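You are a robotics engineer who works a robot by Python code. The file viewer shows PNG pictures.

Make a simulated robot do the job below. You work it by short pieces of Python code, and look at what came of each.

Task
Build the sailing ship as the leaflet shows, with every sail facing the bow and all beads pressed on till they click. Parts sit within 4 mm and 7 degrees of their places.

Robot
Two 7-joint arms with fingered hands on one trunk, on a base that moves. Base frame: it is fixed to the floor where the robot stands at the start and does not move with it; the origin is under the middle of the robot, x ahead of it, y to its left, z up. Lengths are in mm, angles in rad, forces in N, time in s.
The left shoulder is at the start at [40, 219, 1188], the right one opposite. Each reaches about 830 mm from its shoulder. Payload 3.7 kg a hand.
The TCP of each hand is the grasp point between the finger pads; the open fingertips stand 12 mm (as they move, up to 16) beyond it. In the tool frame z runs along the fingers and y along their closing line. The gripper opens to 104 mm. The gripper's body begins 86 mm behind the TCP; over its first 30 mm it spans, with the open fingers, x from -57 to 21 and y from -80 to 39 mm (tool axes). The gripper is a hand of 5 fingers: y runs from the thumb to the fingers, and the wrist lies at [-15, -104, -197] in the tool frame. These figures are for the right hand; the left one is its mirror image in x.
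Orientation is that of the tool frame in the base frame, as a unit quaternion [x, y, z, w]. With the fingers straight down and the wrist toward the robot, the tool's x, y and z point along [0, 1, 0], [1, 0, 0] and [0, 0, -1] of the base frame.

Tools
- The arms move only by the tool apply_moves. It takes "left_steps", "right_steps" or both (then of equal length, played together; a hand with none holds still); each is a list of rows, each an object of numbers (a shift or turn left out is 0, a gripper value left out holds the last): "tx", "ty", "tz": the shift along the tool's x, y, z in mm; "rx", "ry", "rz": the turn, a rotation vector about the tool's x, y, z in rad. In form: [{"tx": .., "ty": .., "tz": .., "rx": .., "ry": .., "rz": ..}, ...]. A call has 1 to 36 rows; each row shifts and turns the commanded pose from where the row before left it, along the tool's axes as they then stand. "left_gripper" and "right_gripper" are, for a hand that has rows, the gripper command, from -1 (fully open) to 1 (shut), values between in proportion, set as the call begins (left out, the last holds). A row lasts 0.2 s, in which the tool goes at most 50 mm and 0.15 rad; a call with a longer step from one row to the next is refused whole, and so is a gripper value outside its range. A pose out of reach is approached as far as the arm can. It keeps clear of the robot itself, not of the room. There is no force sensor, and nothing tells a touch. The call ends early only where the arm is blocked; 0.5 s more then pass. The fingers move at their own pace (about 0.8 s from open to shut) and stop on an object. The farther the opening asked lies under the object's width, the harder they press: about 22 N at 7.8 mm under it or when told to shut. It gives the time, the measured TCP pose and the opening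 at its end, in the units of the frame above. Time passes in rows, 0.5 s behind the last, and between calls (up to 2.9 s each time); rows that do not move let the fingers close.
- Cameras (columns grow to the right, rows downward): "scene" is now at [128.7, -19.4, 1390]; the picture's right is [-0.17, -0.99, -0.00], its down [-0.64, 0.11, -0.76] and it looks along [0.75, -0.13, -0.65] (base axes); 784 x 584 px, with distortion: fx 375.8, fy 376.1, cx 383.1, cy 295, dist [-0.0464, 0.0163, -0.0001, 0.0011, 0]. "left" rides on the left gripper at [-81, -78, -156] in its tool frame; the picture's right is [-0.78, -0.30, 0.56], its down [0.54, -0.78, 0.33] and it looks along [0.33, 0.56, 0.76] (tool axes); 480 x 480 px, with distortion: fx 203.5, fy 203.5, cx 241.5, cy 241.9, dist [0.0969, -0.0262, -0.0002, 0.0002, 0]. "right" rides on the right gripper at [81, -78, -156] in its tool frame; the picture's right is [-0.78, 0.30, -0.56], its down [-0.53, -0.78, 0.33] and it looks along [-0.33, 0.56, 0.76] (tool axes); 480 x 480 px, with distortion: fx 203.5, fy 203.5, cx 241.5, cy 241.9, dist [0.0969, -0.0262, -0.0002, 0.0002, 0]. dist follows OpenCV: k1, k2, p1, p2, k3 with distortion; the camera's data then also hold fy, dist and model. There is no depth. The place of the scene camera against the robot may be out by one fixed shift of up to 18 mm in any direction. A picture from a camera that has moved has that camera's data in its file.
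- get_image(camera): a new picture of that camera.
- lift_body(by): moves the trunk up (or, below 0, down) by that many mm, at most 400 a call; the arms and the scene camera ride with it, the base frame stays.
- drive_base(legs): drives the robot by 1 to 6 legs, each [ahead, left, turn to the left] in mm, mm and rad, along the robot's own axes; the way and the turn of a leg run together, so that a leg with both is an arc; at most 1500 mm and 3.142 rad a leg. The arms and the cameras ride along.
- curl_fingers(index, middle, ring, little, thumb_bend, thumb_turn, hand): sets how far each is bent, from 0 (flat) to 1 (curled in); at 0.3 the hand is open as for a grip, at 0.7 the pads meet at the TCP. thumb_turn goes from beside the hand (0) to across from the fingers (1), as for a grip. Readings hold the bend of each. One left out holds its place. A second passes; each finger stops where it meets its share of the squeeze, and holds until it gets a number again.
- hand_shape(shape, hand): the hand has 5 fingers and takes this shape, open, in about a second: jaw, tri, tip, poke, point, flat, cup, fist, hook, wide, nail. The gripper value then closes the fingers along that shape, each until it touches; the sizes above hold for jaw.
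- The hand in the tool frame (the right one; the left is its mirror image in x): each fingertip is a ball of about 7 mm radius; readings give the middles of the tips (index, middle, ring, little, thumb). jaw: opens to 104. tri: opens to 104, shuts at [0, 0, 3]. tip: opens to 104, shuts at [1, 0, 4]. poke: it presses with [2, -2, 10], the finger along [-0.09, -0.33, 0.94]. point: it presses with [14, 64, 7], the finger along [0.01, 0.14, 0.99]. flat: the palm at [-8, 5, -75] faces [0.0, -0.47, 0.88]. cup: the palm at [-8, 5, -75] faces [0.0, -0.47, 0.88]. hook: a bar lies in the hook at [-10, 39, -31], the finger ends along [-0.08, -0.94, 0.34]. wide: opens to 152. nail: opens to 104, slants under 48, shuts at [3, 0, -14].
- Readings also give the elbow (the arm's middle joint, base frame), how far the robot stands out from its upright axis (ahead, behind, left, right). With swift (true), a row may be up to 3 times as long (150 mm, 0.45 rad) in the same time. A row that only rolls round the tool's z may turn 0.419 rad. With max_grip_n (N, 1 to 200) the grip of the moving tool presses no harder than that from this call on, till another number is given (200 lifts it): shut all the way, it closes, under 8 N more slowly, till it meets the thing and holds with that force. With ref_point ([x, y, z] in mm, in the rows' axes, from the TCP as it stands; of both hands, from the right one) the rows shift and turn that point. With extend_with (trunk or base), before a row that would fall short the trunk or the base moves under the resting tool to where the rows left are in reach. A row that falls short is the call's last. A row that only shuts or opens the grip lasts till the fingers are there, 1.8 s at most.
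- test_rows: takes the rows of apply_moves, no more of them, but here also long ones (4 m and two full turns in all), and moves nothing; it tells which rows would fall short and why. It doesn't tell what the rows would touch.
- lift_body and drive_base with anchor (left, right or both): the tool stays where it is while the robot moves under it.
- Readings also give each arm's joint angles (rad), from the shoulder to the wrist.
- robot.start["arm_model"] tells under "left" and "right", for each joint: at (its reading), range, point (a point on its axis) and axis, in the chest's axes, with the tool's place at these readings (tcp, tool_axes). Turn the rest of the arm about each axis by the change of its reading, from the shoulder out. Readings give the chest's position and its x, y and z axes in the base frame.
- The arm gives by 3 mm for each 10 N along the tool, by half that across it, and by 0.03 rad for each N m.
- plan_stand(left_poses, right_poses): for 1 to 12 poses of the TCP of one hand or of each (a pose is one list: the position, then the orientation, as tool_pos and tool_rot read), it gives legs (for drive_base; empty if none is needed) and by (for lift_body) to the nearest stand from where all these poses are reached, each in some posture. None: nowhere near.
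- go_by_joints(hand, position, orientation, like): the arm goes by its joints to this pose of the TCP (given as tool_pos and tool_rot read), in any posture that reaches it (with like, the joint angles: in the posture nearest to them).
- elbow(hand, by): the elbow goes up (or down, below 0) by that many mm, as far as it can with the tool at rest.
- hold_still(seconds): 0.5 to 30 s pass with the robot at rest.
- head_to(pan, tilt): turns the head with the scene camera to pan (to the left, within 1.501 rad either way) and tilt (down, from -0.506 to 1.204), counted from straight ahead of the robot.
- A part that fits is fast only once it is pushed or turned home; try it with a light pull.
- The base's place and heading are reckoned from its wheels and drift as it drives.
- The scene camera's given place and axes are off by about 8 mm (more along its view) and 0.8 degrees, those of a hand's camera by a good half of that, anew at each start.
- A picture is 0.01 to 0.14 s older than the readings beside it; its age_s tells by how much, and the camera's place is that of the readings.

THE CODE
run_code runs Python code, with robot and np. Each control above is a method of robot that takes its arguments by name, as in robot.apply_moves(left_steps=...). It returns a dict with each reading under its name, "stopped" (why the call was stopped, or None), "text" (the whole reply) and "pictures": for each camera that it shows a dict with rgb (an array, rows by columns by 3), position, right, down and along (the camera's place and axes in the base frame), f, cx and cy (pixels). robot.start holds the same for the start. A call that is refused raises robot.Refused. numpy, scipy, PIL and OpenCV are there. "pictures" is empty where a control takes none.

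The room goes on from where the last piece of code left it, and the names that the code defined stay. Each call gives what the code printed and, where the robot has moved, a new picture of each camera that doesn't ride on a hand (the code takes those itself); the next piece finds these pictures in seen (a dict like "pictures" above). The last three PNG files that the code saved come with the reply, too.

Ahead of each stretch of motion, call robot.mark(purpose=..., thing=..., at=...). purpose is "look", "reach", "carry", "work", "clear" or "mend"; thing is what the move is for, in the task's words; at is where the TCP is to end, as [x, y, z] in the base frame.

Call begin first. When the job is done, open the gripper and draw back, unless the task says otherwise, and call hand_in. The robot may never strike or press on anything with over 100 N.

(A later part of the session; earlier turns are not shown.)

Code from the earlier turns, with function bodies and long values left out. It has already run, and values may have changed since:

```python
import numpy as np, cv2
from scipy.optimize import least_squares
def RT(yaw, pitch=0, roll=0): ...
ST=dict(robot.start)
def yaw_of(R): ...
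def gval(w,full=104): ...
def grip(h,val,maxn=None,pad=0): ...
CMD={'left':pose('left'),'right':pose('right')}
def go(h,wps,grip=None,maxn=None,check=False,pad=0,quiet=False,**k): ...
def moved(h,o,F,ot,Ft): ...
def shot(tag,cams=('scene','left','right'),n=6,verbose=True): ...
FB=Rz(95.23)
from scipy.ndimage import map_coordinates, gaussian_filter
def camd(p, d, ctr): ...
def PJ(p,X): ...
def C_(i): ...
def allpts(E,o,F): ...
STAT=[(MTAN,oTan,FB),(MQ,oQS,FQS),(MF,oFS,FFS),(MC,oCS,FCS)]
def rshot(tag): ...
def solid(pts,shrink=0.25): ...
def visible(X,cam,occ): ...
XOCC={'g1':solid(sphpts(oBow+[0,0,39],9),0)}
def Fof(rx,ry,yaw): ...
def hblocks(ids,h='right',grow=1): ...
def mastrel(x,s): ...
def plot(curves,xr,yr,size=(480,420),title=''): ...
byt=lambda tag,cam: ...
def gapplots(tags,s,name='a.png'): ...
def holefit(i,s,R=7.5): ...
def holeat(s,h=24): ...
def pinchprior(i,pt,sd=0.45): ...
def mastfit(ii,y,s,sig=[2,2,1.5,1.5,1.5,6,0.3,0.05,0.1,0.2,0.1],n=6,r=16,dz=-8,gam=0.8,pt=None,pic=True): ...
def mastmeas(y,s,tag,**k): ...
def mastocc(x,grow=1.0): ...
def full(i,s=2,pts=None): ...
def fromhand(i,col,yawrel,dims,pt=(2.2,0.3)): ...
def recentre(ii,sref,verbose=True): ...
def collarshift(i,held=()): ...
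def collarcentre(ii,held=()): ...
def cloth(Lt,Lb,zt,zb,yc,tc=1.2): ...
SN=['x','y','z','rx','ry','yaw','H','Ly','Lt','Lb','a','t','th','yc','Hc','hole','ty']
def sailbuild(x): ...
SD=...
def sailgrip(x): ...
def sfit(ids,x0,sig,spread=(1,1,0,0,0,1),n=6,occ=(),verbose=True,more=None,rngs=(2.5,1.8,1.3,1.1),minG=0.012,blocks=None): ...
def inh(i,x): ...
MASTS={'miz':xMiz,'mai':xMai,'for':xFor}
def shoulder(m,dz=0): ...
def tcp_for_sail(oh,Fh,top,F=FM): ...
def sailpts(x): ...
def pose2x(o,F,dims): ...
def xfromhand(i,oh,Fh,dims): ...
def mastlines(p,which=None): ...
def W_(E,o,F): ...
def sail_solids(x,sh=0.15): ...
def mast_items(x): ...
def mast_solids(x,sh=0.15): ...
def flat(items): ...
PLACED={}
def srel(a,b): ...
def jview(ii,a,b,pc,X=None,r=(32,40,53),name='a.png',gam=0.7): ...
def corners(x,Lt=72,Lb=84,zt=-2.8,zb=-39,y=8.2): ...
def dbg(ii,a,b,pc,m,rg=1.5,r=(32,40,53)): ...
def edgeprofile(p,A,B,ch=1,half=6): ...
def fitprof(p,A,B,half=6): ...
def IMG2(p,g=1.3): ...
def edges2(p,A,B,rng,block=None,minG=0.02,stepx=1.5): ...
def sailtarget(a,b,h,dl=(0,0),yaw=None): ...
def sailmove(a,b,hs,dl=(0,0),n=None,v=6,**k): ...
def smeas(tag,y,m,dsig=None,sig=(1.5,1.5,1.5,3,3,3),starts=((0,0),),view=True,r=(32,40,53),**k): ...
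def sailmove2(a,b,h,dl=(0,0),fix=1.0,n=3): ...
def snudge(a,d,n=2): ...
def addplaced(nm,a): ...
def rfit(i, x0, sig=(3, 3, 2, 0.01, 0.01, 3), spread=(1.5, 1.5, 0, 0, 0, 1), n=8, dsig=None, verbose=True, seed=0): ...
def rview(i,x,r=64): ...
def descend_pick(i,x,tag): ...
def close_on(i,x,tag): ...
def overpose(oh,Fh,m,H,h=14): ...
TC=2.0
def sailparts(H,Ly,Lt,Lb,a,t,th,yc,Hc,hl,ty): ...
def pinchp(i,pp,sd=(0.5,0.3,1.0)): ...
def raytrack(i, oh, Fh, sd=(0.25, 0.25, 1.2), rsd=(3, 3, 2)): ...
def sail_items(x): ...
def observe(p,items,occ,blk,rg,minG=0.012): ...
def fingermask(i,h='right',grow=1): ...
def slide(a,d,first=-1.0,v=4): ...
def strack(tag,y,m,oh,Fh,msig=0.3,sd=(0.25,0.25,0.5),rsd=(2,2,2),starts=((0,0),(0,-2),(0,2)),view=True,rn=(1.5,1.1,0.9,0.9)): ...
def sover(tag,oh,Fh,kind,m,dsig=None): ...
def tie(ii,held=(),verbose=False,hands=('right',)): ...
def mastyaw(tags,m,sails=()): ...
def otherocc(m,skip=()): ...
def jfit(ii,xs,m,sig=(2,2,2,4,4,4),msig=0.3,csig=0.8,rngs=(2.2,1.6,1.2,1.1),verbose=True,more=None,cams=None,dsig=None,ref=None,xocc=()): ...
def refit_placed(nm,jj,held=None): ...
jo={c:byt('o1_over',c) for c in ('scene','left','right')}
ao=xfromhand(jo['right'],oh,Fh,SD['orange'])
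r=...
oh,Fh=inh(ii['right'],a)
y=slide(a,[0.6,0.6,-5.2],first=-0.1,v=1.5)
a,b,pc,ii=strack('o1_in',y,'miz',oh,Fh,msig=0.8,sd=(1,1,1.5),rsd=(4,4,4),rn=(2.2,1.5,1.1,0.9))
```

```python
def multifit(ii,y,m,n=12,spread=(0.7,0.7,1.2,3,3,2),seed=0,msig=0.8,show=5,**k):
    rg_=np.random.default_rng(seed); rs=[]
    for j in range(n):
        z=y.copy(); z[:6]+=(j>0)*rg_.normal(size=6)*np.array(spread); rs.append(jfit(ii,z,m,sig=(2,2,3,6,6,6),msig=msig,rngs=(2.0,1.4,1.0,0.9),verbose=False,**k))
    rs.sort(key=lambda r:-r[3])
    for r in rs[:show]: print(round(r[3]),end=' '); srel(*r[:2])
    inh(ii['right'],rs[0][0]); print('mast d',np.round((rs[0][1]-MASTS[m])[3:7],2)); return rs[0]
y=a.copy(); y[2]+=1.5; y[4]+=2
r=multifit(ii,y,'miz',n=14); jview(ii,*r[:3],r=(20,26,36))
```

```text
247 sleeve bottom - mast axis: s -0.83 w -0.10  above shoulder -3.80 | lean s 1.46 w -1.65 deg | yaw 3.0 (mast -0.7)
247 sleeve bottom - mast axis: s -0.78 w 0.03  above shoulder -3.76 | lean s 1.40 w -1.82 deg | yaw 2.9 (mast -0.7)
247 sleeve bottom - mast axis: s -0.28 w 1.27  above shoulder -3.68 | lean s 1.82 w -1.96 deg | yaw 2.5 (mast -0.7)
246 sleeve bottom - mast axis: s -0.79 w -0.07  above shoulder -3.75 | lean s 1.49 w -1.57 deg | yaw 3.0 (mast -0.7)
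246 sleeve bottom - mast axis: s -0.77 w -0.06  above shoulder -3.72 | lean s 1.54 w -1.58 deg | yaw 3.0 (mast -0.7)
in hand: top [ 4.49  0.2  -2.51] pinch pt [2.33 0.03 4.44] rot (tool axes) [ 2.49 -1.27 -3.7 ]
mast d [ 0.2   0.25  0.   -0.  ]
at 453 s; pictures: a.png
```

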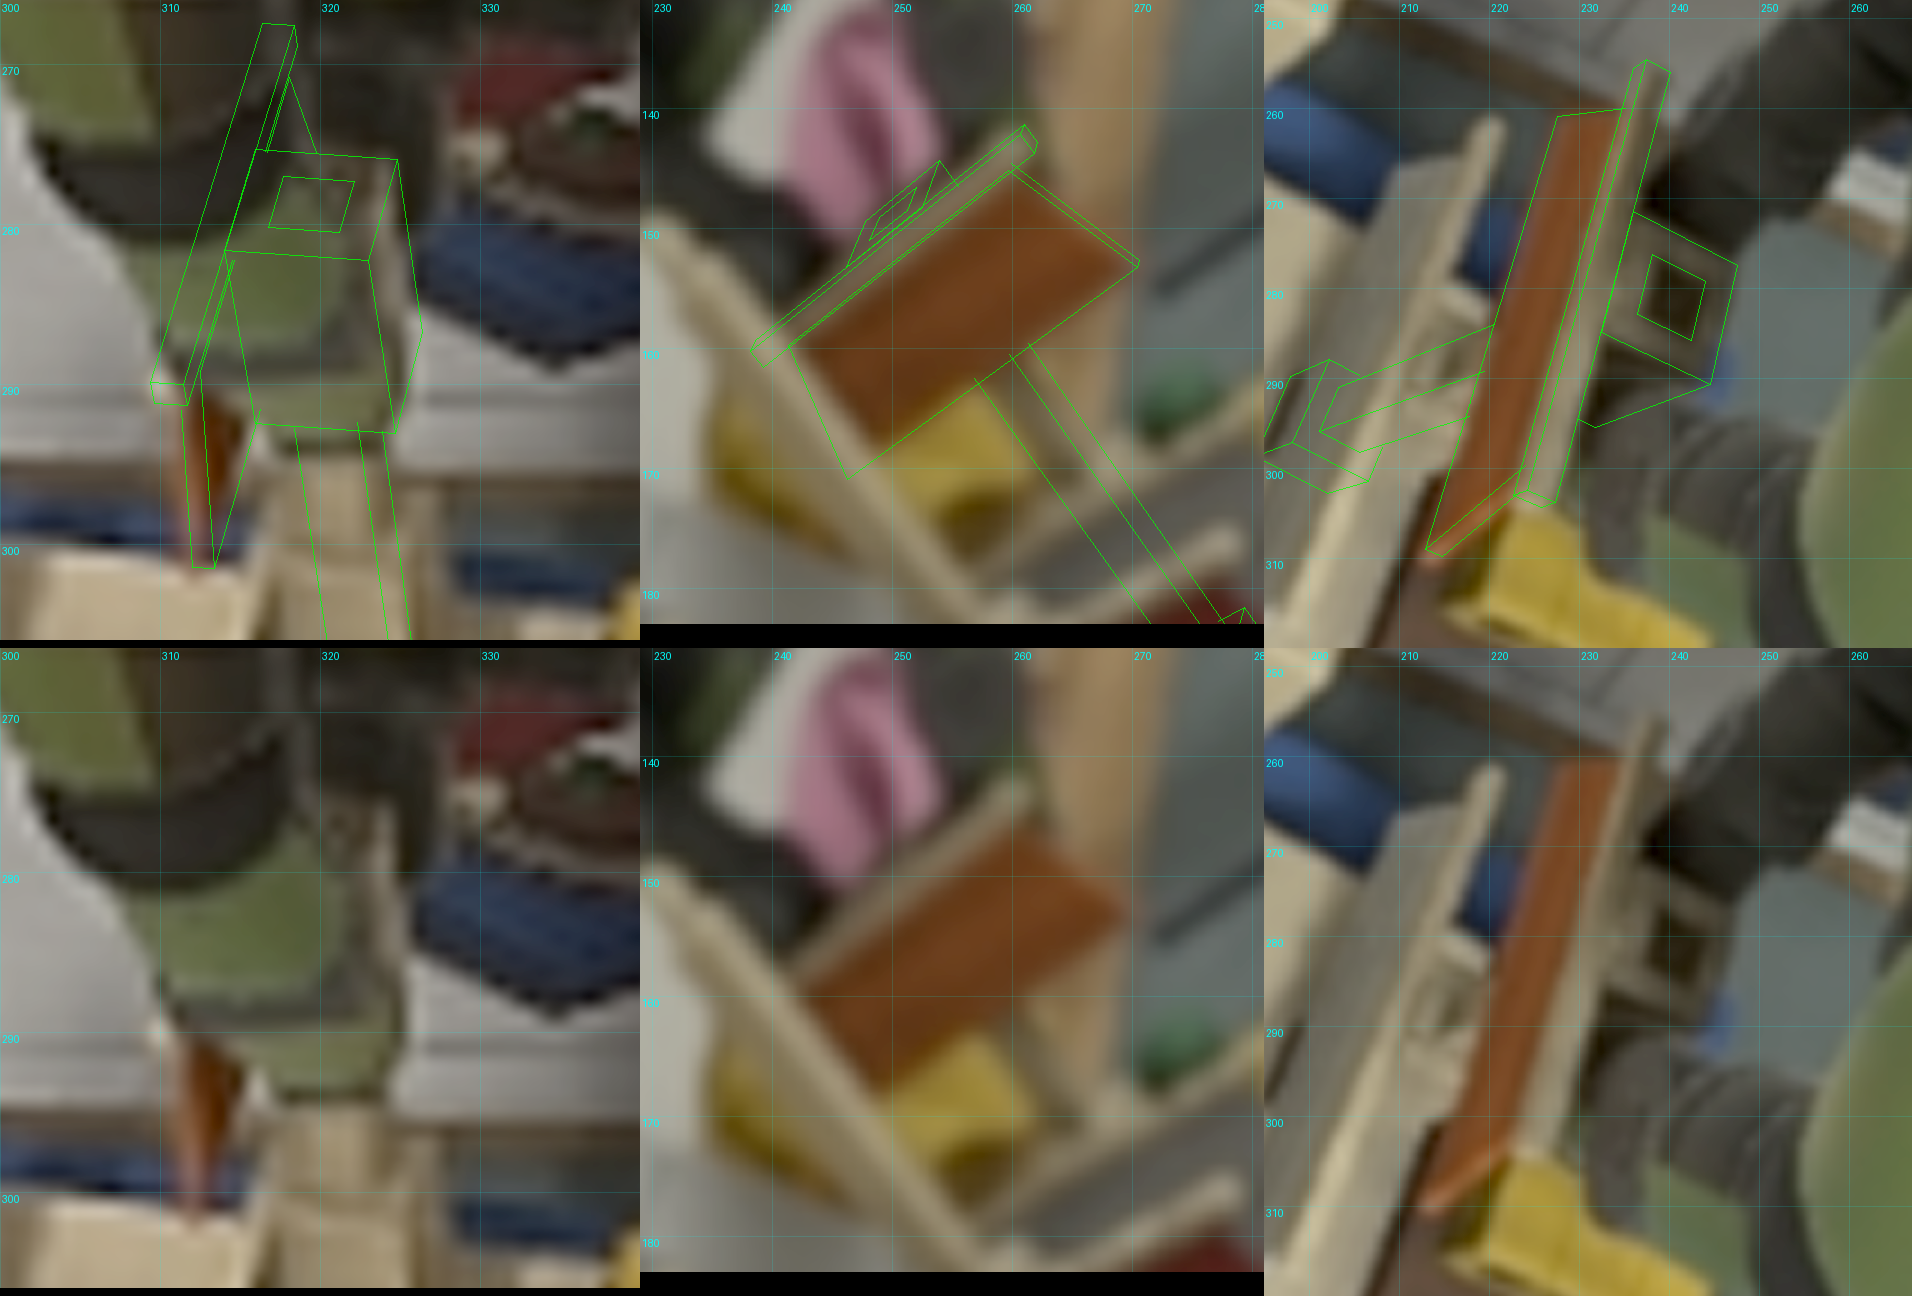

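```python
a=r[0]; F=Fof(*a[3:6]); b0=MASTS['miz'].copy(); b0[5]=5.2
ot,Ft=sailtarget(a,b0,-23.0); bot=a[:3]-F[:,2]*a[6]; ot=np.r_[bot[:2]+FB[:2,:2]@[0.4,-0.3],ot[2]]
go('right',[moved('right',a[:3],F,ot,Ft)],v=6,v0=0.7,v1=0.6,pad=1); print(ST['right_fingertips'][0],ST['right_fingertips'][4])
robot.mark(purpose='clear',thing='orange sail',at=[757,80,1000])
grip('right',gval(28))
y=pose2x(*sailtarget(a,b0,-24.7),SD['orange'])
ii=shot('o1_free',verbose=False,n=8); tie(ii,[sailpts(y)])
r=multifit(ii,y,'miz',n=6,spread=(.4,.4,1,1,1,3),show=3); jview(ii,*r[:3],r=(20,26,36))
```

```text
right t 453.7 at [754.5  78.8 951.6] yaw 1.3 meas-cmd [-4.  -0.8 -1.4] deg [-0.13 -0.09  0.33] w 10.2 q [ 1.57  0.42 -1.72  1.88  0.9  -1.71  2.03]
[1.3, 11.2, 4.3] [-0.1, -12.8, 3.0]
right [754.6  78.8 951.9] yaw 1.3 z-axis [ 0.035  0.033 -0.999] w 27.9 q [ 1.57  0.42 -1.72  1.88  0.9  -1.71  2.03] elbow [754.1, -215.0, 1185.8]
t 455.2 stopped None chest [295.0, -120.1, 1190.1]
[[-0.8, 21.6, 4.6], [-8.9, -2.0, -49.1], [-24.8, -6.2, -55.8], [-37.0, -8.9, -62.4], [-0.1, -21.8, 3.5]]
199 sleeve bottom - mast axis: s 0.36 w -0.23  above shoulder -24.20 | lean s 2.17 w -0.85 deg | yaw -0.7 (mast -0.7)
198 sleeve bottom - mast axis: s 0.33 w -0.10  above shoulder -24.23 | lean s 2.18 w -0.53 deg | yaw -0.6 (mast -0.7)
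198 sleeve bottom - mast axis: s 0.36 w -0.23  above shoulder -24.20 | lean s 2.17 w -0.89 deg | yaw -0.7 (mast -0.7)
in hand: top [ 5.04 -0.84 -2.83] pinch pt [ 2.67 -1.06  4.05] rot (tool axes) [ 2.63 -3.03 -2.61]
mast d [ 0.78 -0.43  0.   -0.  ]
at 455 s; pictures: scene, a.png
```

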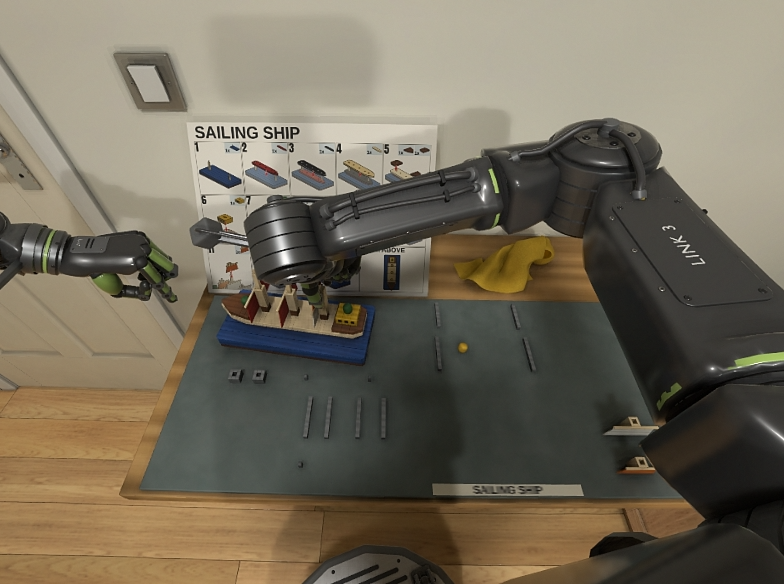

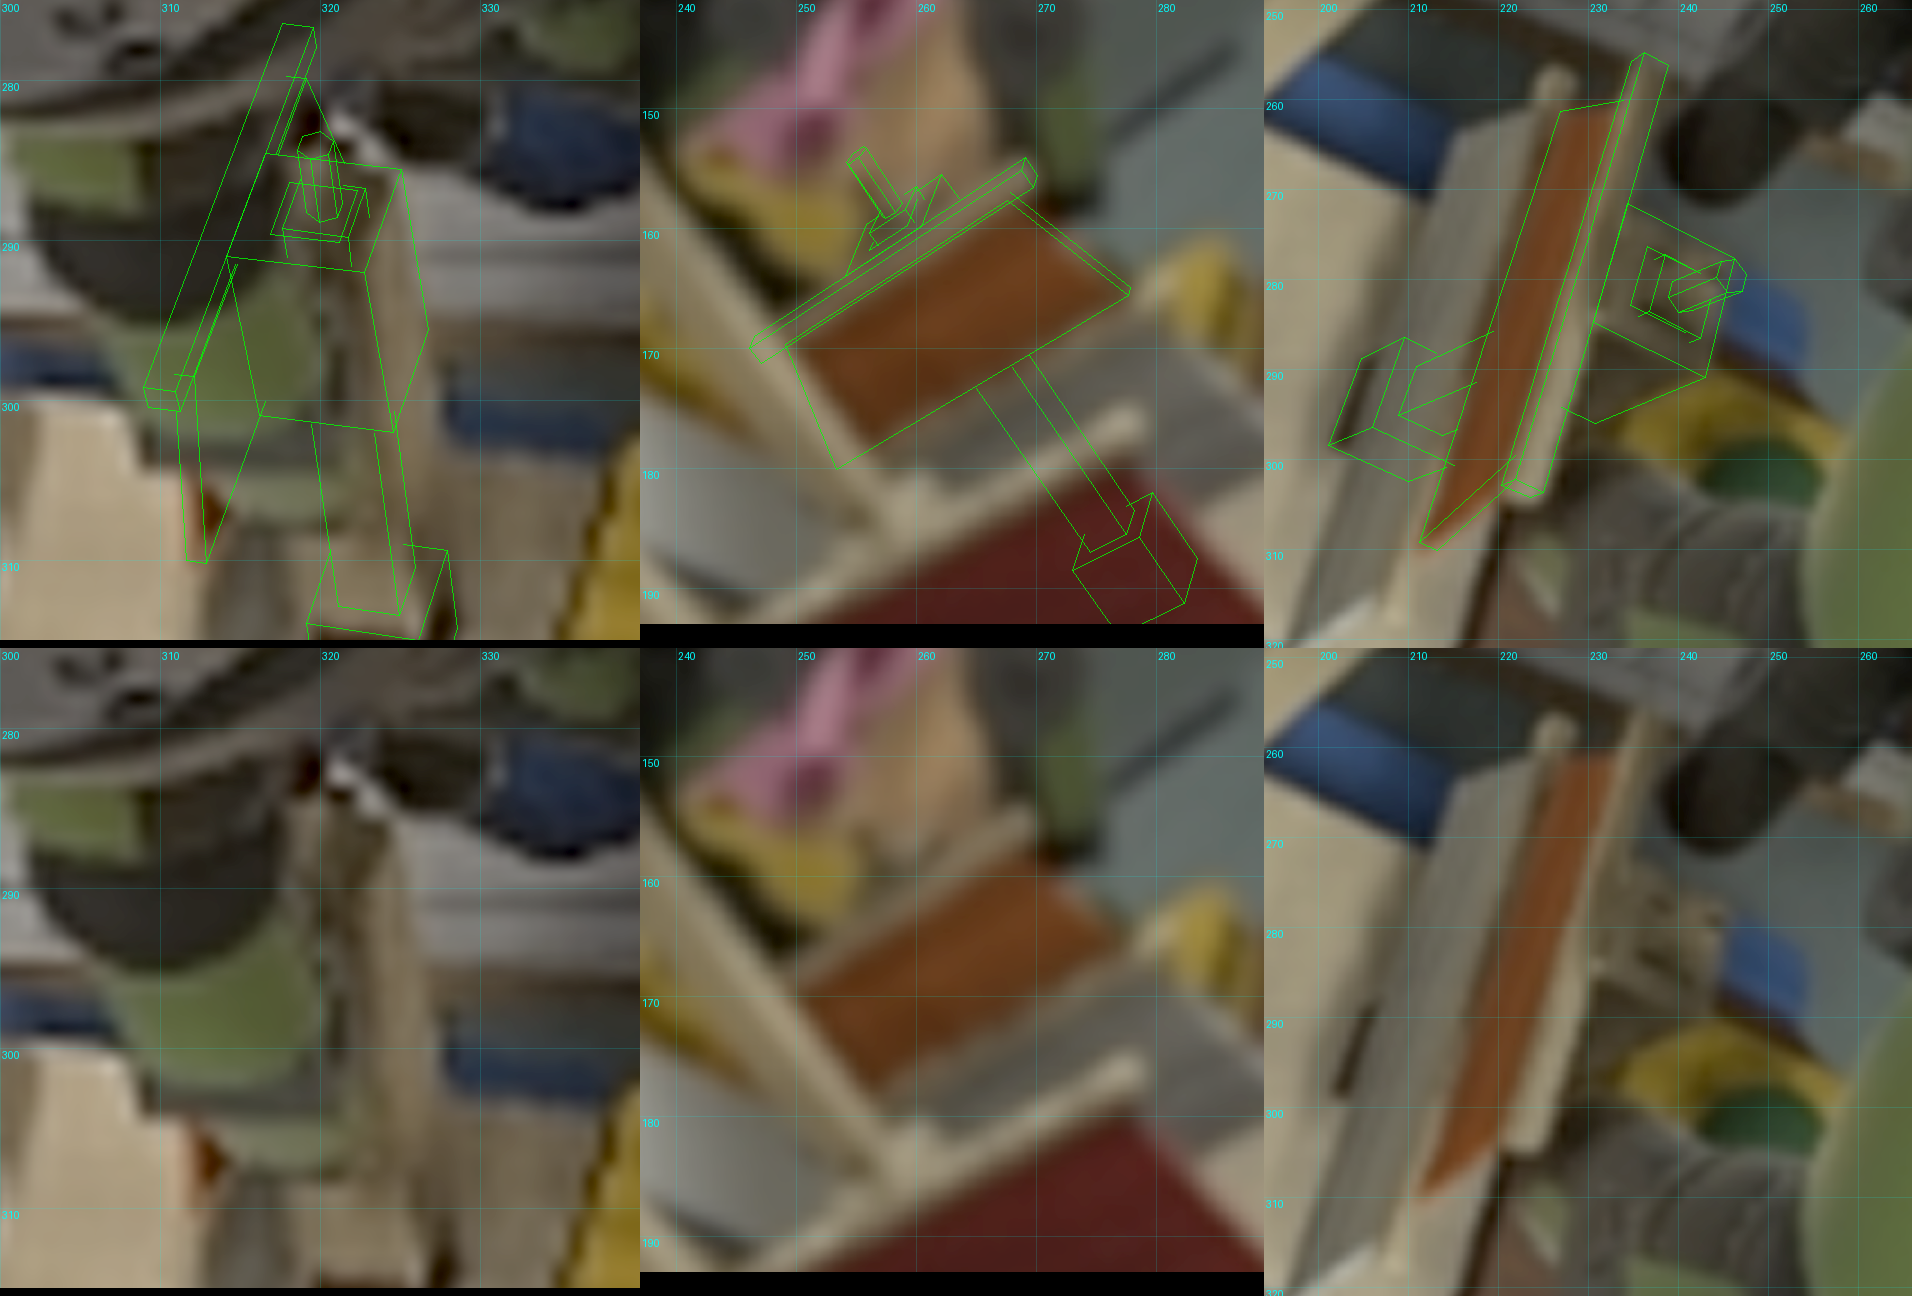

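```python
addplaced('orange_miz',r[0])
xw3=np.r_[711.3,-484.3,867.6,0,0,102.5,SD['white']]
pg,Rg=sailgrip(xw3); pg=pg+[2.2,0.8,1.5]; print(pg)
c,Q=CMD['right']
robot.mark(purpose='reach',thing='white sail',at=pg.tolist())
wps=[(c+[0,0,42],Q),(np.array([785,-100,1000.]),RT(28)),(np.array([790,-270,975.]),RT(58)),(pg+[18,50,60],RT(96)),(pg+[0,0,28],Rg)]
go('right',wps,check=True,pad=1)
i=rshot('w3_hover')
x=rfit(i,xw3,sig=(5,5,2,.01,.01,3),spread=(2.5,2.5,0,0,0,1),n=12); inh(i,x); rview(i,x)
```

```text
[ 716.91749957 -481.82050702  866.        ]
right t 459.9 at [ 714.7 -482.1  892.8] yaw 102.5 meas-cmd [-2.2 -0.3 -1.2] deg [ 0.24 -0.09  0.02] w 27.9 q [ 1.74  2.15 -1.93  1.68  2.1  -1.46 -1.77]
[89, 89, 89, 53, 52, 50, 44, 42, 42, 39, 39, 33] [712.59, -482.7, 866.24, 0.0, -0.0, 102.76] 
in hand: top [ 4.12 -0.87 25.8 ] pinch pt [ 2.14 -0.89 32.81] rot (tool axes) [ 0.18  0.2  -0.32]
at 460 s; pictures: scene, a.png
```

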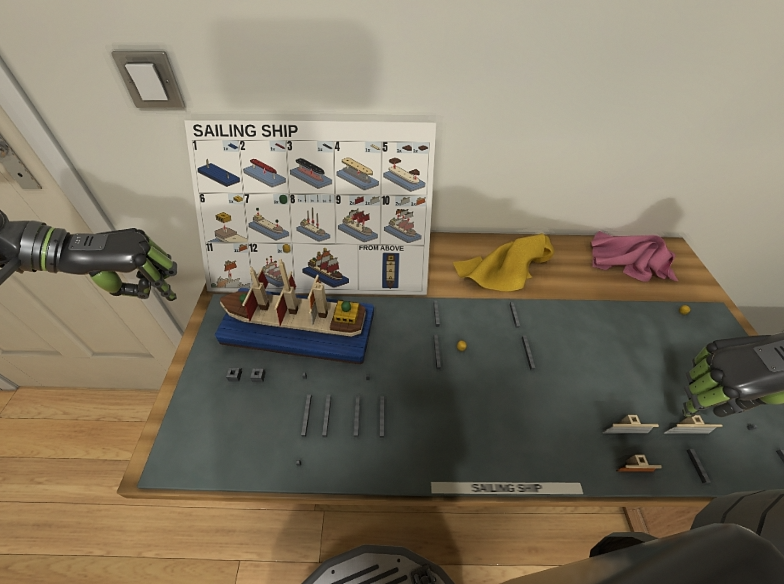

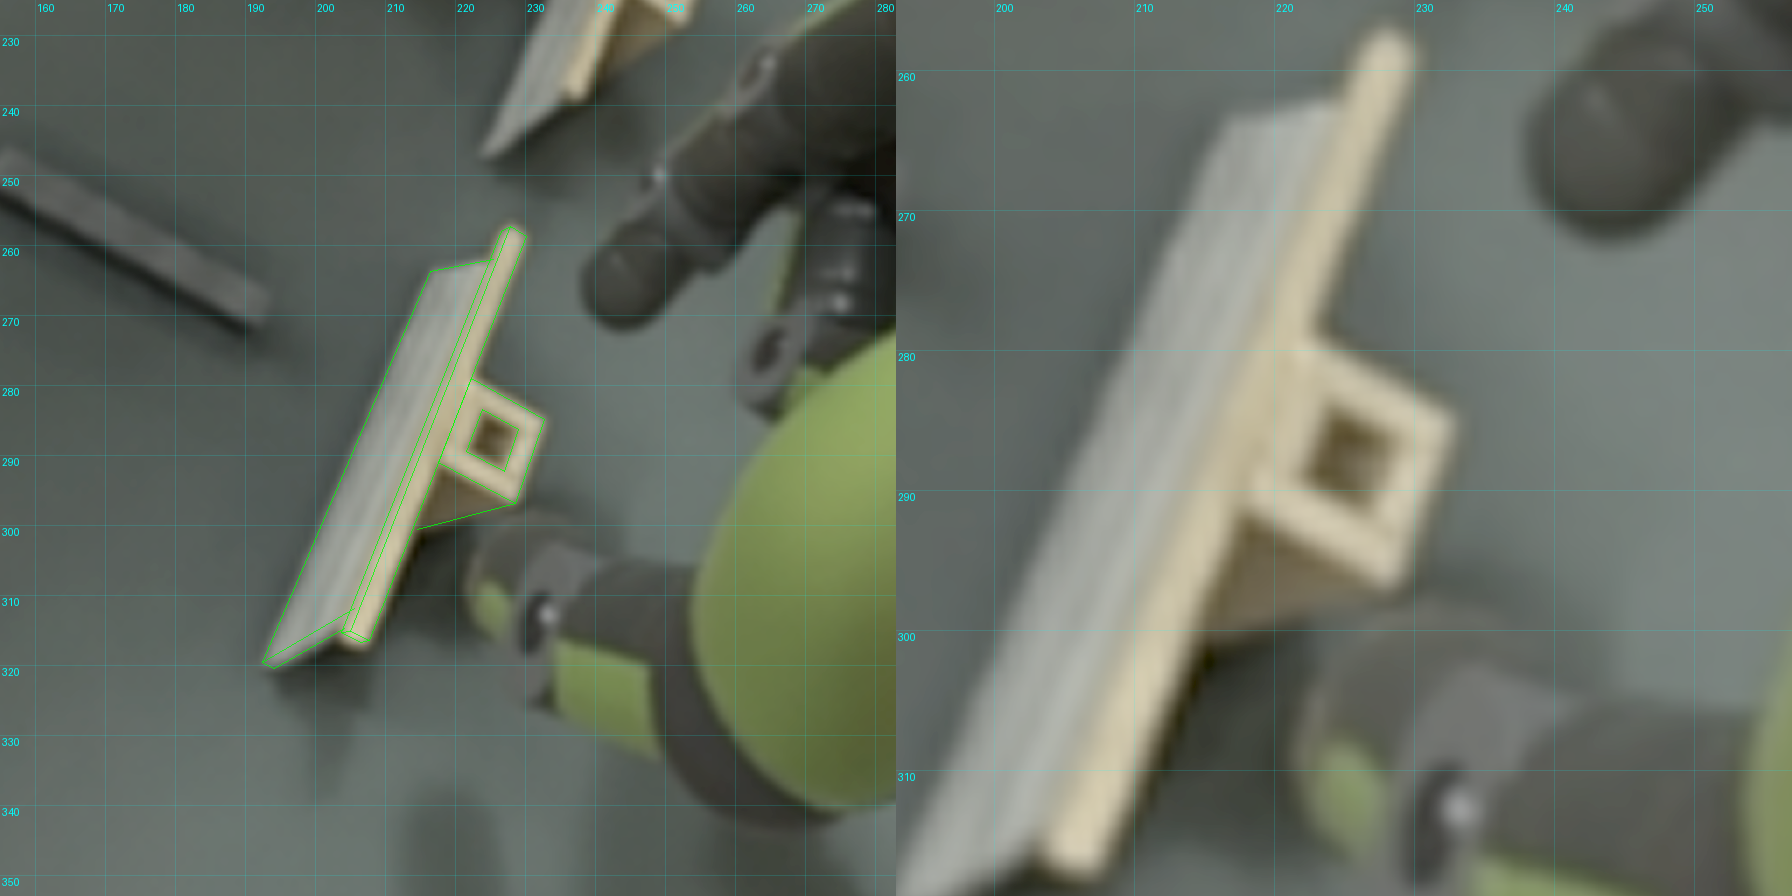

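```python
TPs=np.array([1.6,-1.1,3.9])
i,x,e=descend_pick(i,x,'w3_down'); print('err',e)
if abs(e[0])<1.3 and abs(e[1])<1.3 and abs(e[2])<2.5: i,x,oh,Fh=close_on(i,x,'w3_grip')
else: rview(i,x)
```

```text
in hand: top [ 4.12 -0.87 25.8 ] pinch pt [ 2.14 -0.89 32.81] rot (tool axes) [ 0.18  0.2  -0.32]
right t 460.7 at [ 715.  -483.6  864. ] yaw 102.5 meas-cmd [-1.3 -1.9 -1.1] deg [0.34 0.04 0.02] w 27.9 q [ 1.76  2.14 -2.04  1.64  2.1  -1.39 -1.82]
[95, 95, 95, 95, 95, 39] [712.23, -482.27, 867.7, 0.23, -0.12, 102.8] 
in hand: top [ 3.25  0.02 -2.73] pinch pt [1.25 0.01 4.27] rot (tool axes) [ 0.2  -0.02 -0.32]
err [-0.35432727  1.10757163  0.37046039]
right [ 715.  -483.3  864.5] yaw 102.5 z-axis [ 0.001  0.006 -1.   ] w 9.3 q [ 1.76  2.14 -2.03  1.65  2.1  -1.39 -1.82] elbow [469.7, -598.4, 1147.3]
t 462.4 stopped None chest [293.6, -123.3, 1187.1]
[[1.4, 9.0, 4.2], [-9.3, -3.3, -53.3], [-24.4, -6.9, -62.3], [-36.4, -7.6, -67.1], [-0.2, -13.7, 3.0]]
[94, 94, 94, 94, 56, 41] [712.21, -483.12, 868.02, 0.34, 0.32, 102.99] 
in hand: top [ 3.5  -1.12 -2.57] pinch pt [ 1.55 -1.1   4.45] rot (tool axes) [-0.02  0.47 -0.49]
at 462 s; pictures: scene, a.png
```

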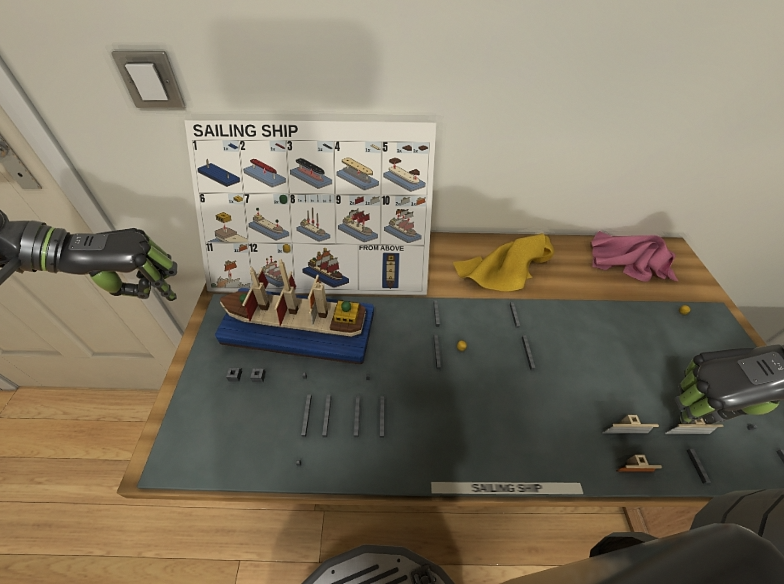

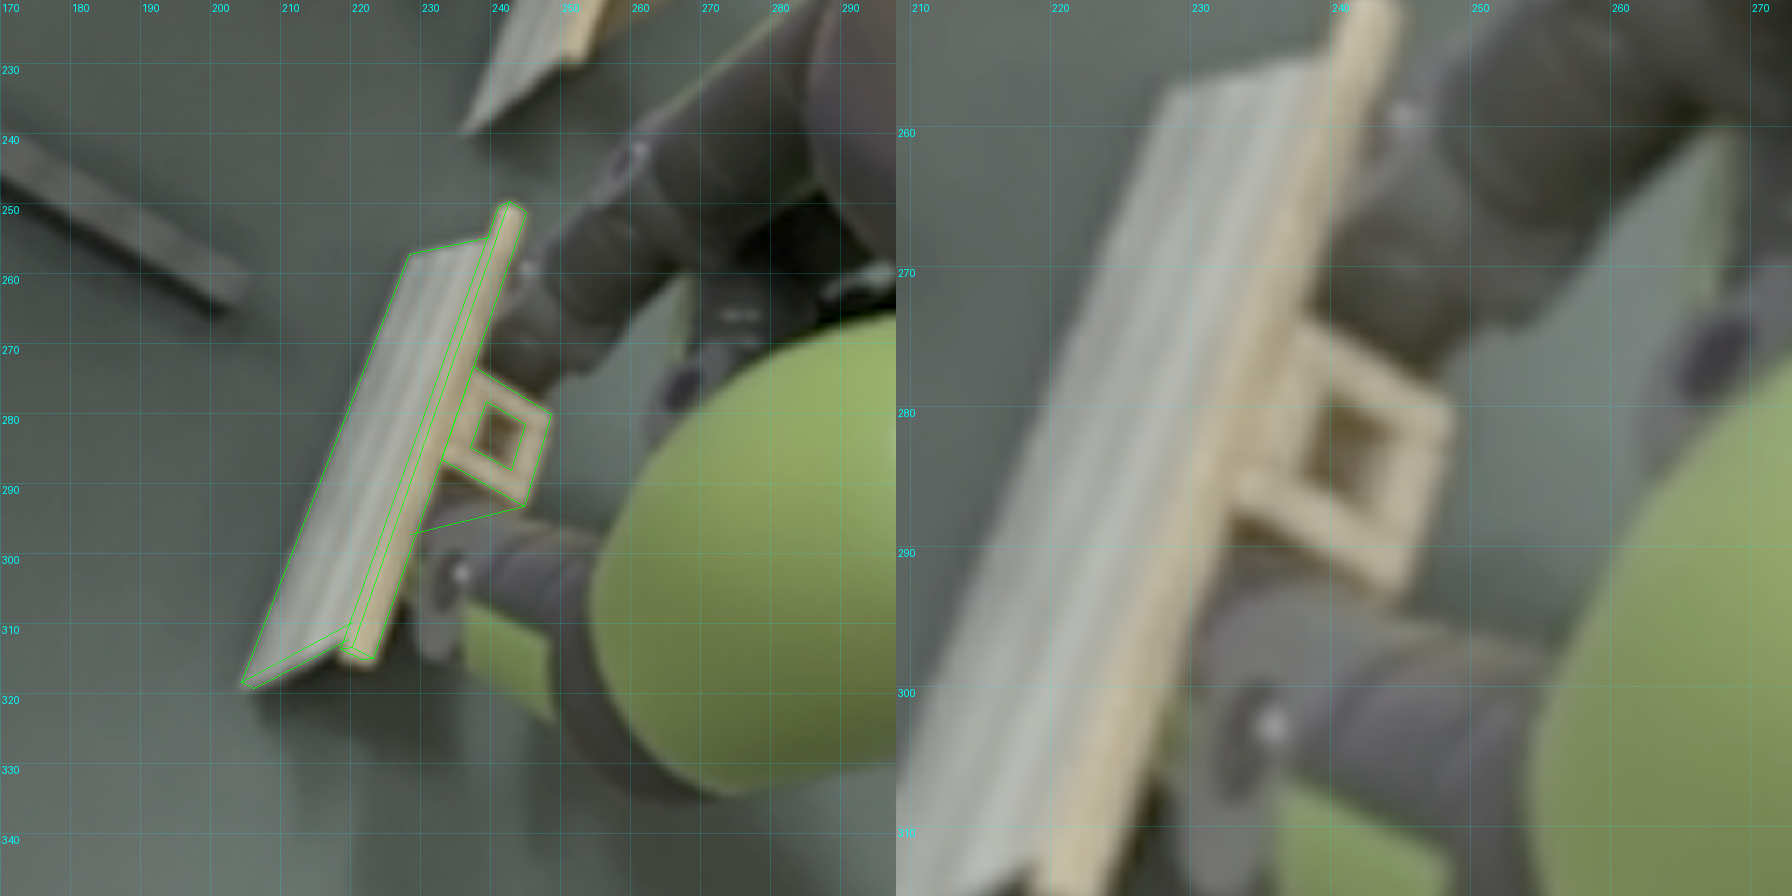

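```python
OFFC=np.array([-1.8,-3.0,-2.5])
pt,Rt=overpose(oh,Fh,'mai',30.6,h=15); print(pt,yaw_of(Rt))
c,Q=CMD['right']
robot.mark(purpose='carry',thing='white sail',at=[754,130,968])
wps=[(c+[0,0,45],Q),(np.array([755,-390,965.]),RT(82)),(np.array([792,-250,1020.]),RT(52)),(np.array([775,0,1050.]),RT(14)),(pt+[1,-8,14],Rt),(pt,Rt)]
go('right',wps,check=True,pad=1); print(ST['right_fingertips'])
a,b,pc,ii=sover('w3_over',oh,Fh,'white','mai')
```

```text
[ 755.24347073  132.15197336 1039.37845851] 4.311081273703501
right t 467.5 at [ 750.9  132.  1037.6] yaw 4.5 meas-cmd [-4.3 -0.2 -1.8] deg [-0.01 -0.32  0.15] w 9.2 q [ 1.68  0.27 -1.56  1.66  1.05 -1.8   1.81]
[[1.4, 9.0, 4.2], [-9.0, -3.4, -57.3], [-25.6, -4.7, -64.3], [-37.3, -5.7, -68.6], [-0.2, -13.7, 3.0]]
417 sleeve bottom - mast axis: s 0.04 w 2.24  above shoulder 14.87 | lean s -1.44 w -1.95 deg | yaw -0.9 (mast -0.4)
417 sleeve bottom - mast axis: s 0.06 w 2.23  above shoulder 14.84 | lean s -1.60 w -1.88 deg | yaw -0.9 (mast -0.4)
415 sleeve bottom - mast axis: s -0.01 w 2.37  above shoulder 14.97 | lean s -0.71 w -2.15 deg | yaw -0.4 (mast -0.4)
417 sleeve bottom - mast axis: s 0.04 w 2.19  above shoulder 14.82 | lean s -1.71 w -1.84 deg | yaw -1.0 (mast -0.4)
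412 sleeve bottom - mast axis: s -0.05 w 2.52  above shoulder 15.08 | lean s -0.43 w -2.22 deg | yaw -0.2 (mast -0.4)
416 sleeve bottom - mast axis: s 0.06 w 2.23  above shoulder 14.84 | lean s -1.60 w -1.90 deg | yaw -0.9 (mast -0.4)
414 sleeve bottom - mast axis: s 0.00 w 2.38  above shoulder 14.96 | lean s -0.69 w -2.11 deg | yaw -0.4 (mast -0.4)
best
sleeve bottom - mast axis: s 0.04 w 2.19  above shoulder 14.82 | lean s -1.71 w -1.84 deg | yaw -1.0 (mast -0.4)
in hand: top [ 3.31 -1.84 -3.32] pinch pt [ 1.55 -2.12  3.74] rot (tool axes) [2.07 1.95 0.94]
mast d [-0.07 -0.19  0.    0.  ]
at 468 s; pictures: scene, a.png
```

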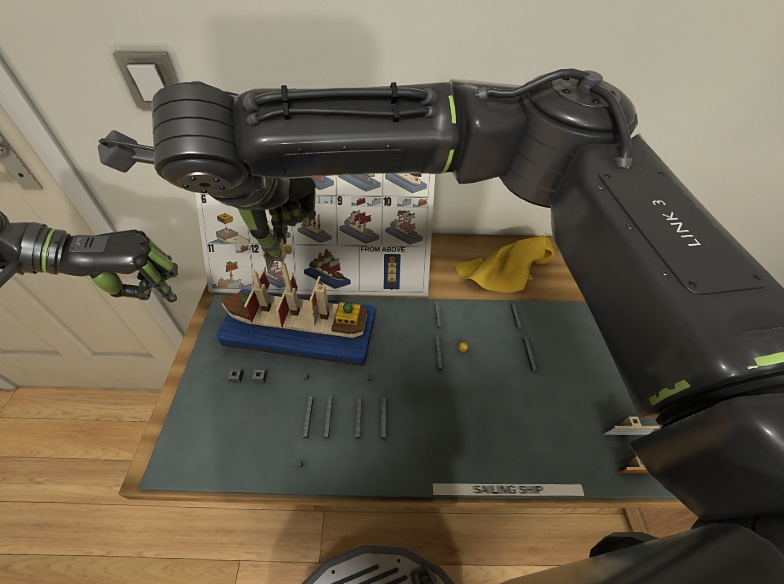

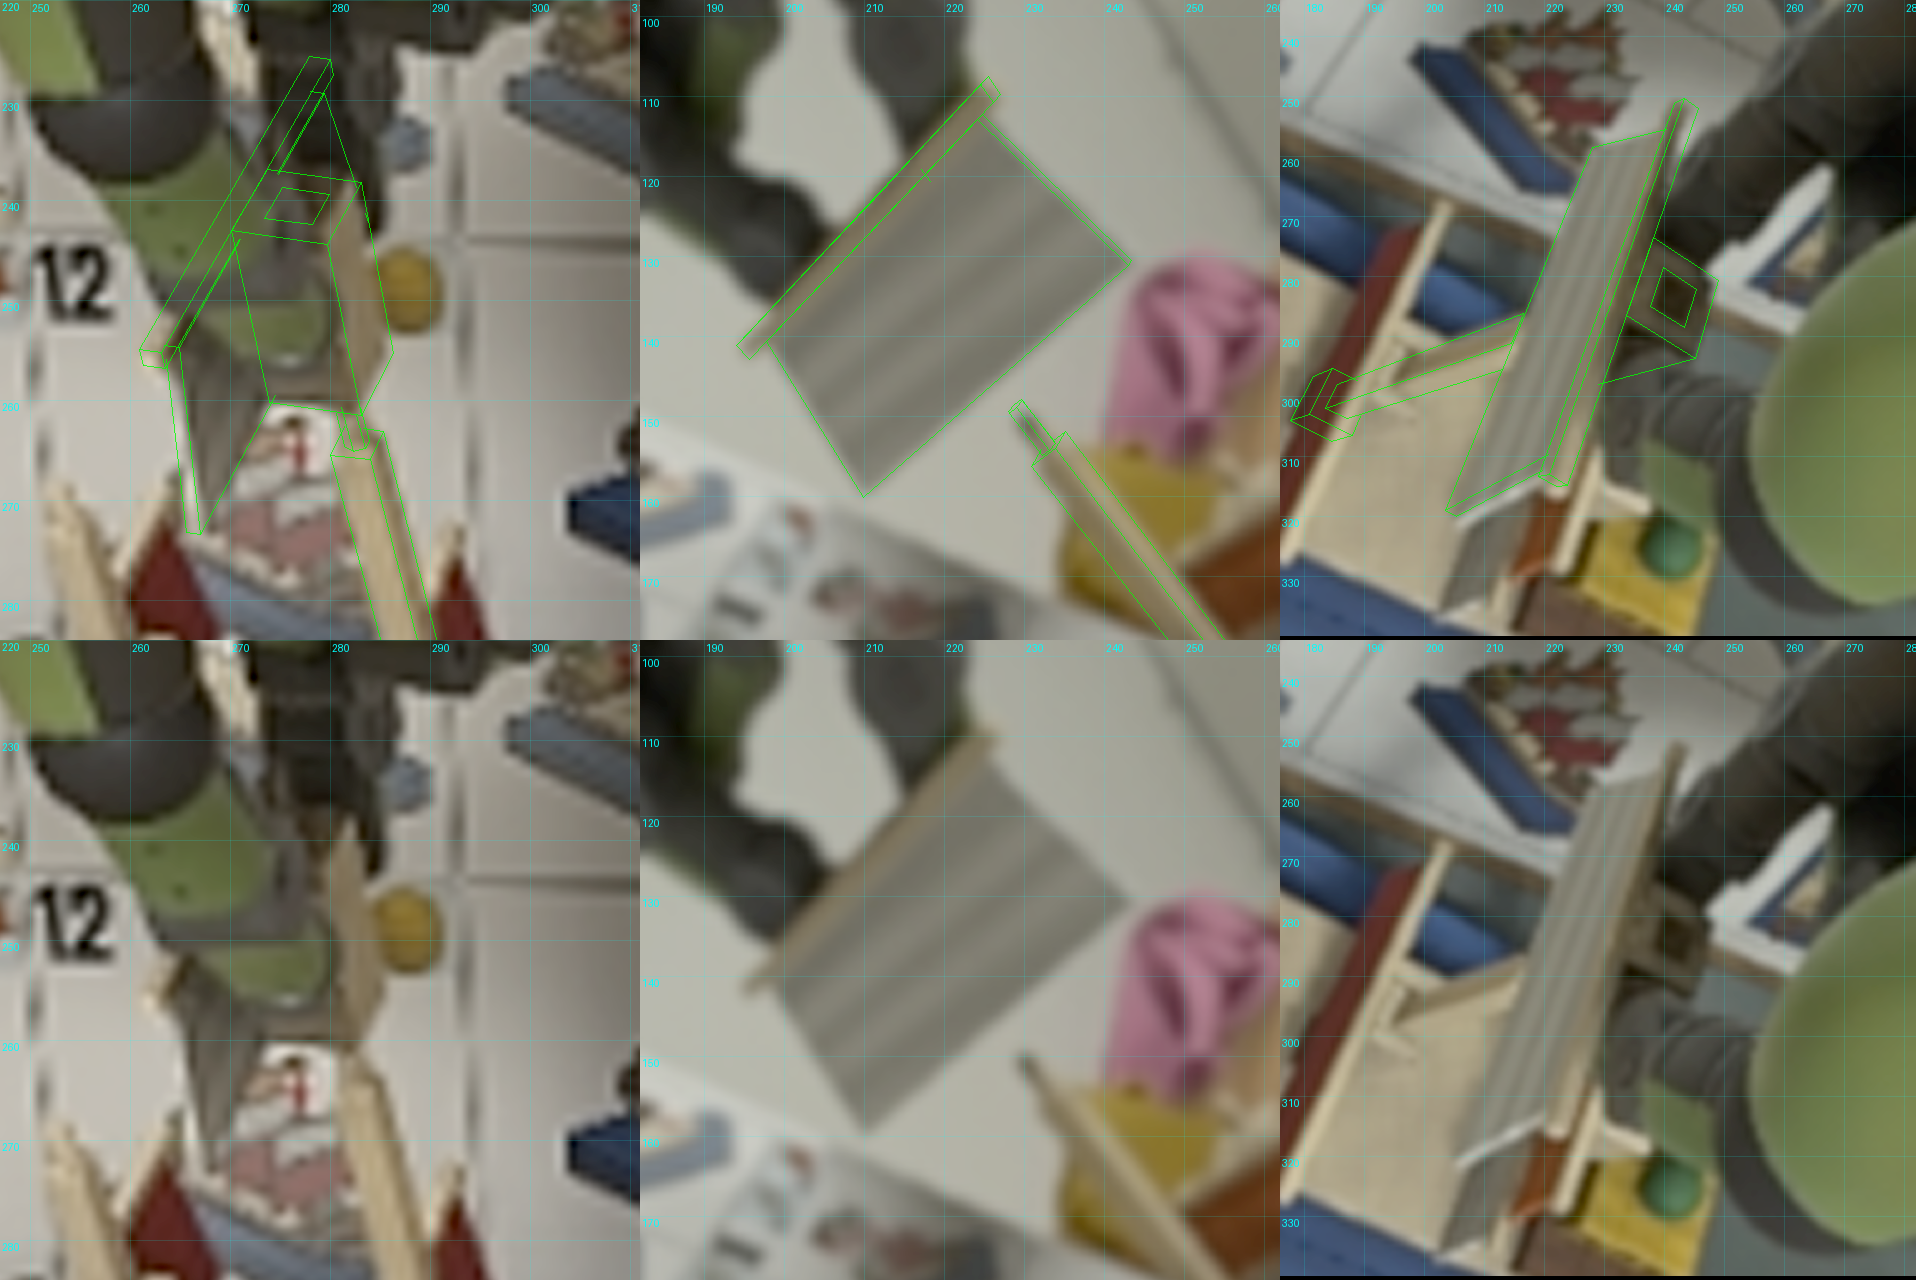

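```python
def edges2(p,A,B,rng,block=None,minG=0.02,stepx=1.5,up=None):
    im=IMG2(p); H,W=im.shape[:2]; Z=np.zeros((0,3)),np.zeros((0,2)),np.zeros((0,2)),np.zeros(0)
    uv=PJ(p,np.array([A,B])); L=np.linalg.norm(uv[1]-uv[0])
    if L<2.0 or L>900: return Z
    mg=min(1.6,L*0.35); n=max(1,int((L-2*mg)/stepx)); t=(mg+(np.arange(n)+0.5)/n*(L-2*mg))/L
    X=A+t[:,None]*(B-A); u=PJ(p,X); t=PJ(p,X+0.2*(B-A)/np.linalg.norm(B-A))-u; t/=np.linalg.norm(t,axis=1)[:,None]; nn=np.c_[-t[:,1],t[:,0]]
    ok=(u[:,0]>6)&(u[:,0]<W-7)&(u[:,1]>6)&(u[:,1]<H-7)
    if block is not None:
        ui=np.clip(np.round(u).astype(int),0,[W-1,H-1]); ok&=~block[ui[:,1],ui[:,0]]
    X,u,t,nn=X[ok],u[ok],t[ok],nn[ok]
    if len(X)==0: return Z
    s=np.arange(-rng-0.75,rng+0.76,0.25); pr=0
    for a in (-0.8,0,0.8):
        pts=u[:,None]+a*t[:,None]+s[None,:,None]*nn[:,None]
        pr=pr+np.stack([map_coordinates(im[...,c],[pts[...,1],pts[...,0]],order=1,mode='nearest') for c in range(3)],-1)/3
    df=pr[:,6:]-pr[:,:-6]; g=np.linalg.norm(df,axis=-1); s2=s[3:-3]; lev=np.sqrt(0.5*(pr[:,6:]+pr[:,:-6]).mean(-1)+0.02)
    if up is not None: g=g*((df.sum(-1)*np.sign(((PJ(p,X+0.3*up)-u)*nn).sum(1))[:,None])>0)
    gw=g/lev*np.exp(-0.5*(s2/(rng*0.9))**2); pk=np.zeros_like(g,bool); pk[:,1:-1]=(g[:,1:-1]>=g[:,:-2])&(g[:,1:-1]>=g[:,2:])
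    k=np.argmax(gw*pk,1); r=np.arange(len(X)); good=pk[r,k]&(g[r,k]>minG); k=np.clip(k,1,len(s2)-2)
    a,b,c=g[r,k-1],g[r,k],g[r,k+1]; off=s2[k]+0.25*np.clip(0.5*(a-c)/np.minimum(a-2*b+c,-1e-9),-.5,.5)
    w=np.clip(b/lev[r,k]/0.25,0.25,1.0)
    return X[good],(u+off[:,None]*nn)[good],nn[good],w[good]
def observe(p,items,occ,blk,rg,minG=0.012):
    cam=np.array(p['position']); K=[];T=[];U=[];N=[];Wt=[]; j=-1
    for E,wi in items:
        for A,B,n1,n2 in E:
            j+=1; v=cam-(A+B)/2; dist=np.linalg.norm(v); v=v/dist; a,b=n1@v,n2@v
            if a<=0 and b<=0: continue
            w0=wi if (a>0 and b>0) else 1.0; up=None; r_=rg
            if wi==0.69:
                f1=abs(n1@E[0][2])>0.5; f2=abs(n2@E[0][2])>0.5
                if f1!=f2:
                    ns,nf=(n2,n1) if f1 else (n1,n2); band=TC*(ns@v)*p['f']/dist; lit=ns@FB[:,1]>0.8
                    if a>0 and b>0:
                        if band<0.9 or (rg>1.3 and not lit): continue
                        if lit: up=-nf; w0=1.0; r_=rg*1.3
                    elif band>0.9 and lit and rg>1.3: continue
            X,u,nn,w=edges2(p,A,B,r_,blk,minG=minG,up=up)
            if len(X)==0: continue
            ok=visible(X,cam,occ)
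            if not ok.any(): continue
            K+=[j]*int(ok.sum()); T.append((X[ok]-A)@(B-A)/((B-A)@(B-A))); U.append(u[ok]); N.append(nn[ok]); Wt.append(w[ok]*w0/max(1,ok.sum()/14)**0.35)
    if not K: return None
    return np.array(K),np.concatenate(T),np.vstack(U),np.vstack(N),np.concatenate(Wt)
def resover(ii,oh,Fh,kind,m,sd=(0.5,0.5,1.2),rsd=(4,4,3),starts=((0,0),(0,-2),(0,2),(2,0),(-2,0)),**k):
    y=xfromhand(ii['right'],oh,Fh,SD[kind]); rs=[]
    for st in starts:
        z=y.copy(); z[3]+=st[0]; z[4]+=st[1]; rs.append(jfit(ii,z,m,verbose=st==starts[0],more=raytrack(ii['right'],oh,Fh,sd,rsd),rngs=(2.0,1.5,1.35,1.0,0.9),**k)); print(round(rs[-1][3]),end=' '); srel(*rs[-1][:2])
    a,b,pc,sc=max(rs,key=lambda q:q[3]); inh(ii['right'],a); jview(ii,a,b,pc); return a,b,pc
r=refit_placed('red_mai',ii,a)
a,b,pc=resover(ii,oh,Fh,'white','mai')
```

```text
n [171, 124, 212] med [0.17, 0.25, 0.23] score 271 mast d [-0.01 -0.01  0.01] cam d [ 0.28 -0.49  0.16 -0.16  0.04  0.27] sd [0.17 0.15 0.45 0.25 0.32 0.2 ]
sleeve bottom - mast axis: s -0.12 w -0.21  above shoulder -93.97 | lean s 0.07 w 0.31 deg | yaw 0.4 (mast -0.4)
[-0.16  0.14  0.37 -0.08 -0.8  -0.21]
n [222, 235, 352] med [0.22, 0.19, 0.24] score 420 mast d [-0.06 -0.04  0.01] cam d [ 0.31 -0.34  0.22 -0.2   0.03  0.04] sd [0.22 0.18 0.17 0.38 0.28 0.24]
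420 sleeve bottom - mast axis: s 0.00 w 2.63  above shoulder 15.12 | lean s -0.44 w -2.03 deg | yaw -0.2 (mast -0.4)
422 sleeve bottom - mast axis: s 0.03 w 2.57  above shoulder 15.08 | lean s -0.57 w -1.99 deg | yaw -0.3 (mast -0.4)
426 sleeve bottom - mast axis: s -0.08 w 3.17  above shoulder 15.46 | lean s 0.23 w -2.18 deg | yaw 0.7 (mast -0.4)
422 sleeve bottom - mast axis: s 0.07 w 2.52  above shoulder 15.04 | lean s -0.74 w -1.99 deg | yaw -0.4 (mast -0.4)
422 sleeve bottom - mast axis: s -0.07 w 2.95  above shoulder 15.32 | lean s 0.05 w -2.11 deg | yaw 0.4 (mast -0.4)
in hand: top [ 4.16 -2.16 -3.99] pinch pt [ 2.16 -2.45  3.01] rot (tool axes) [ 2.57  0.07 -0.76]
at 468 s; pictures: a.png
```

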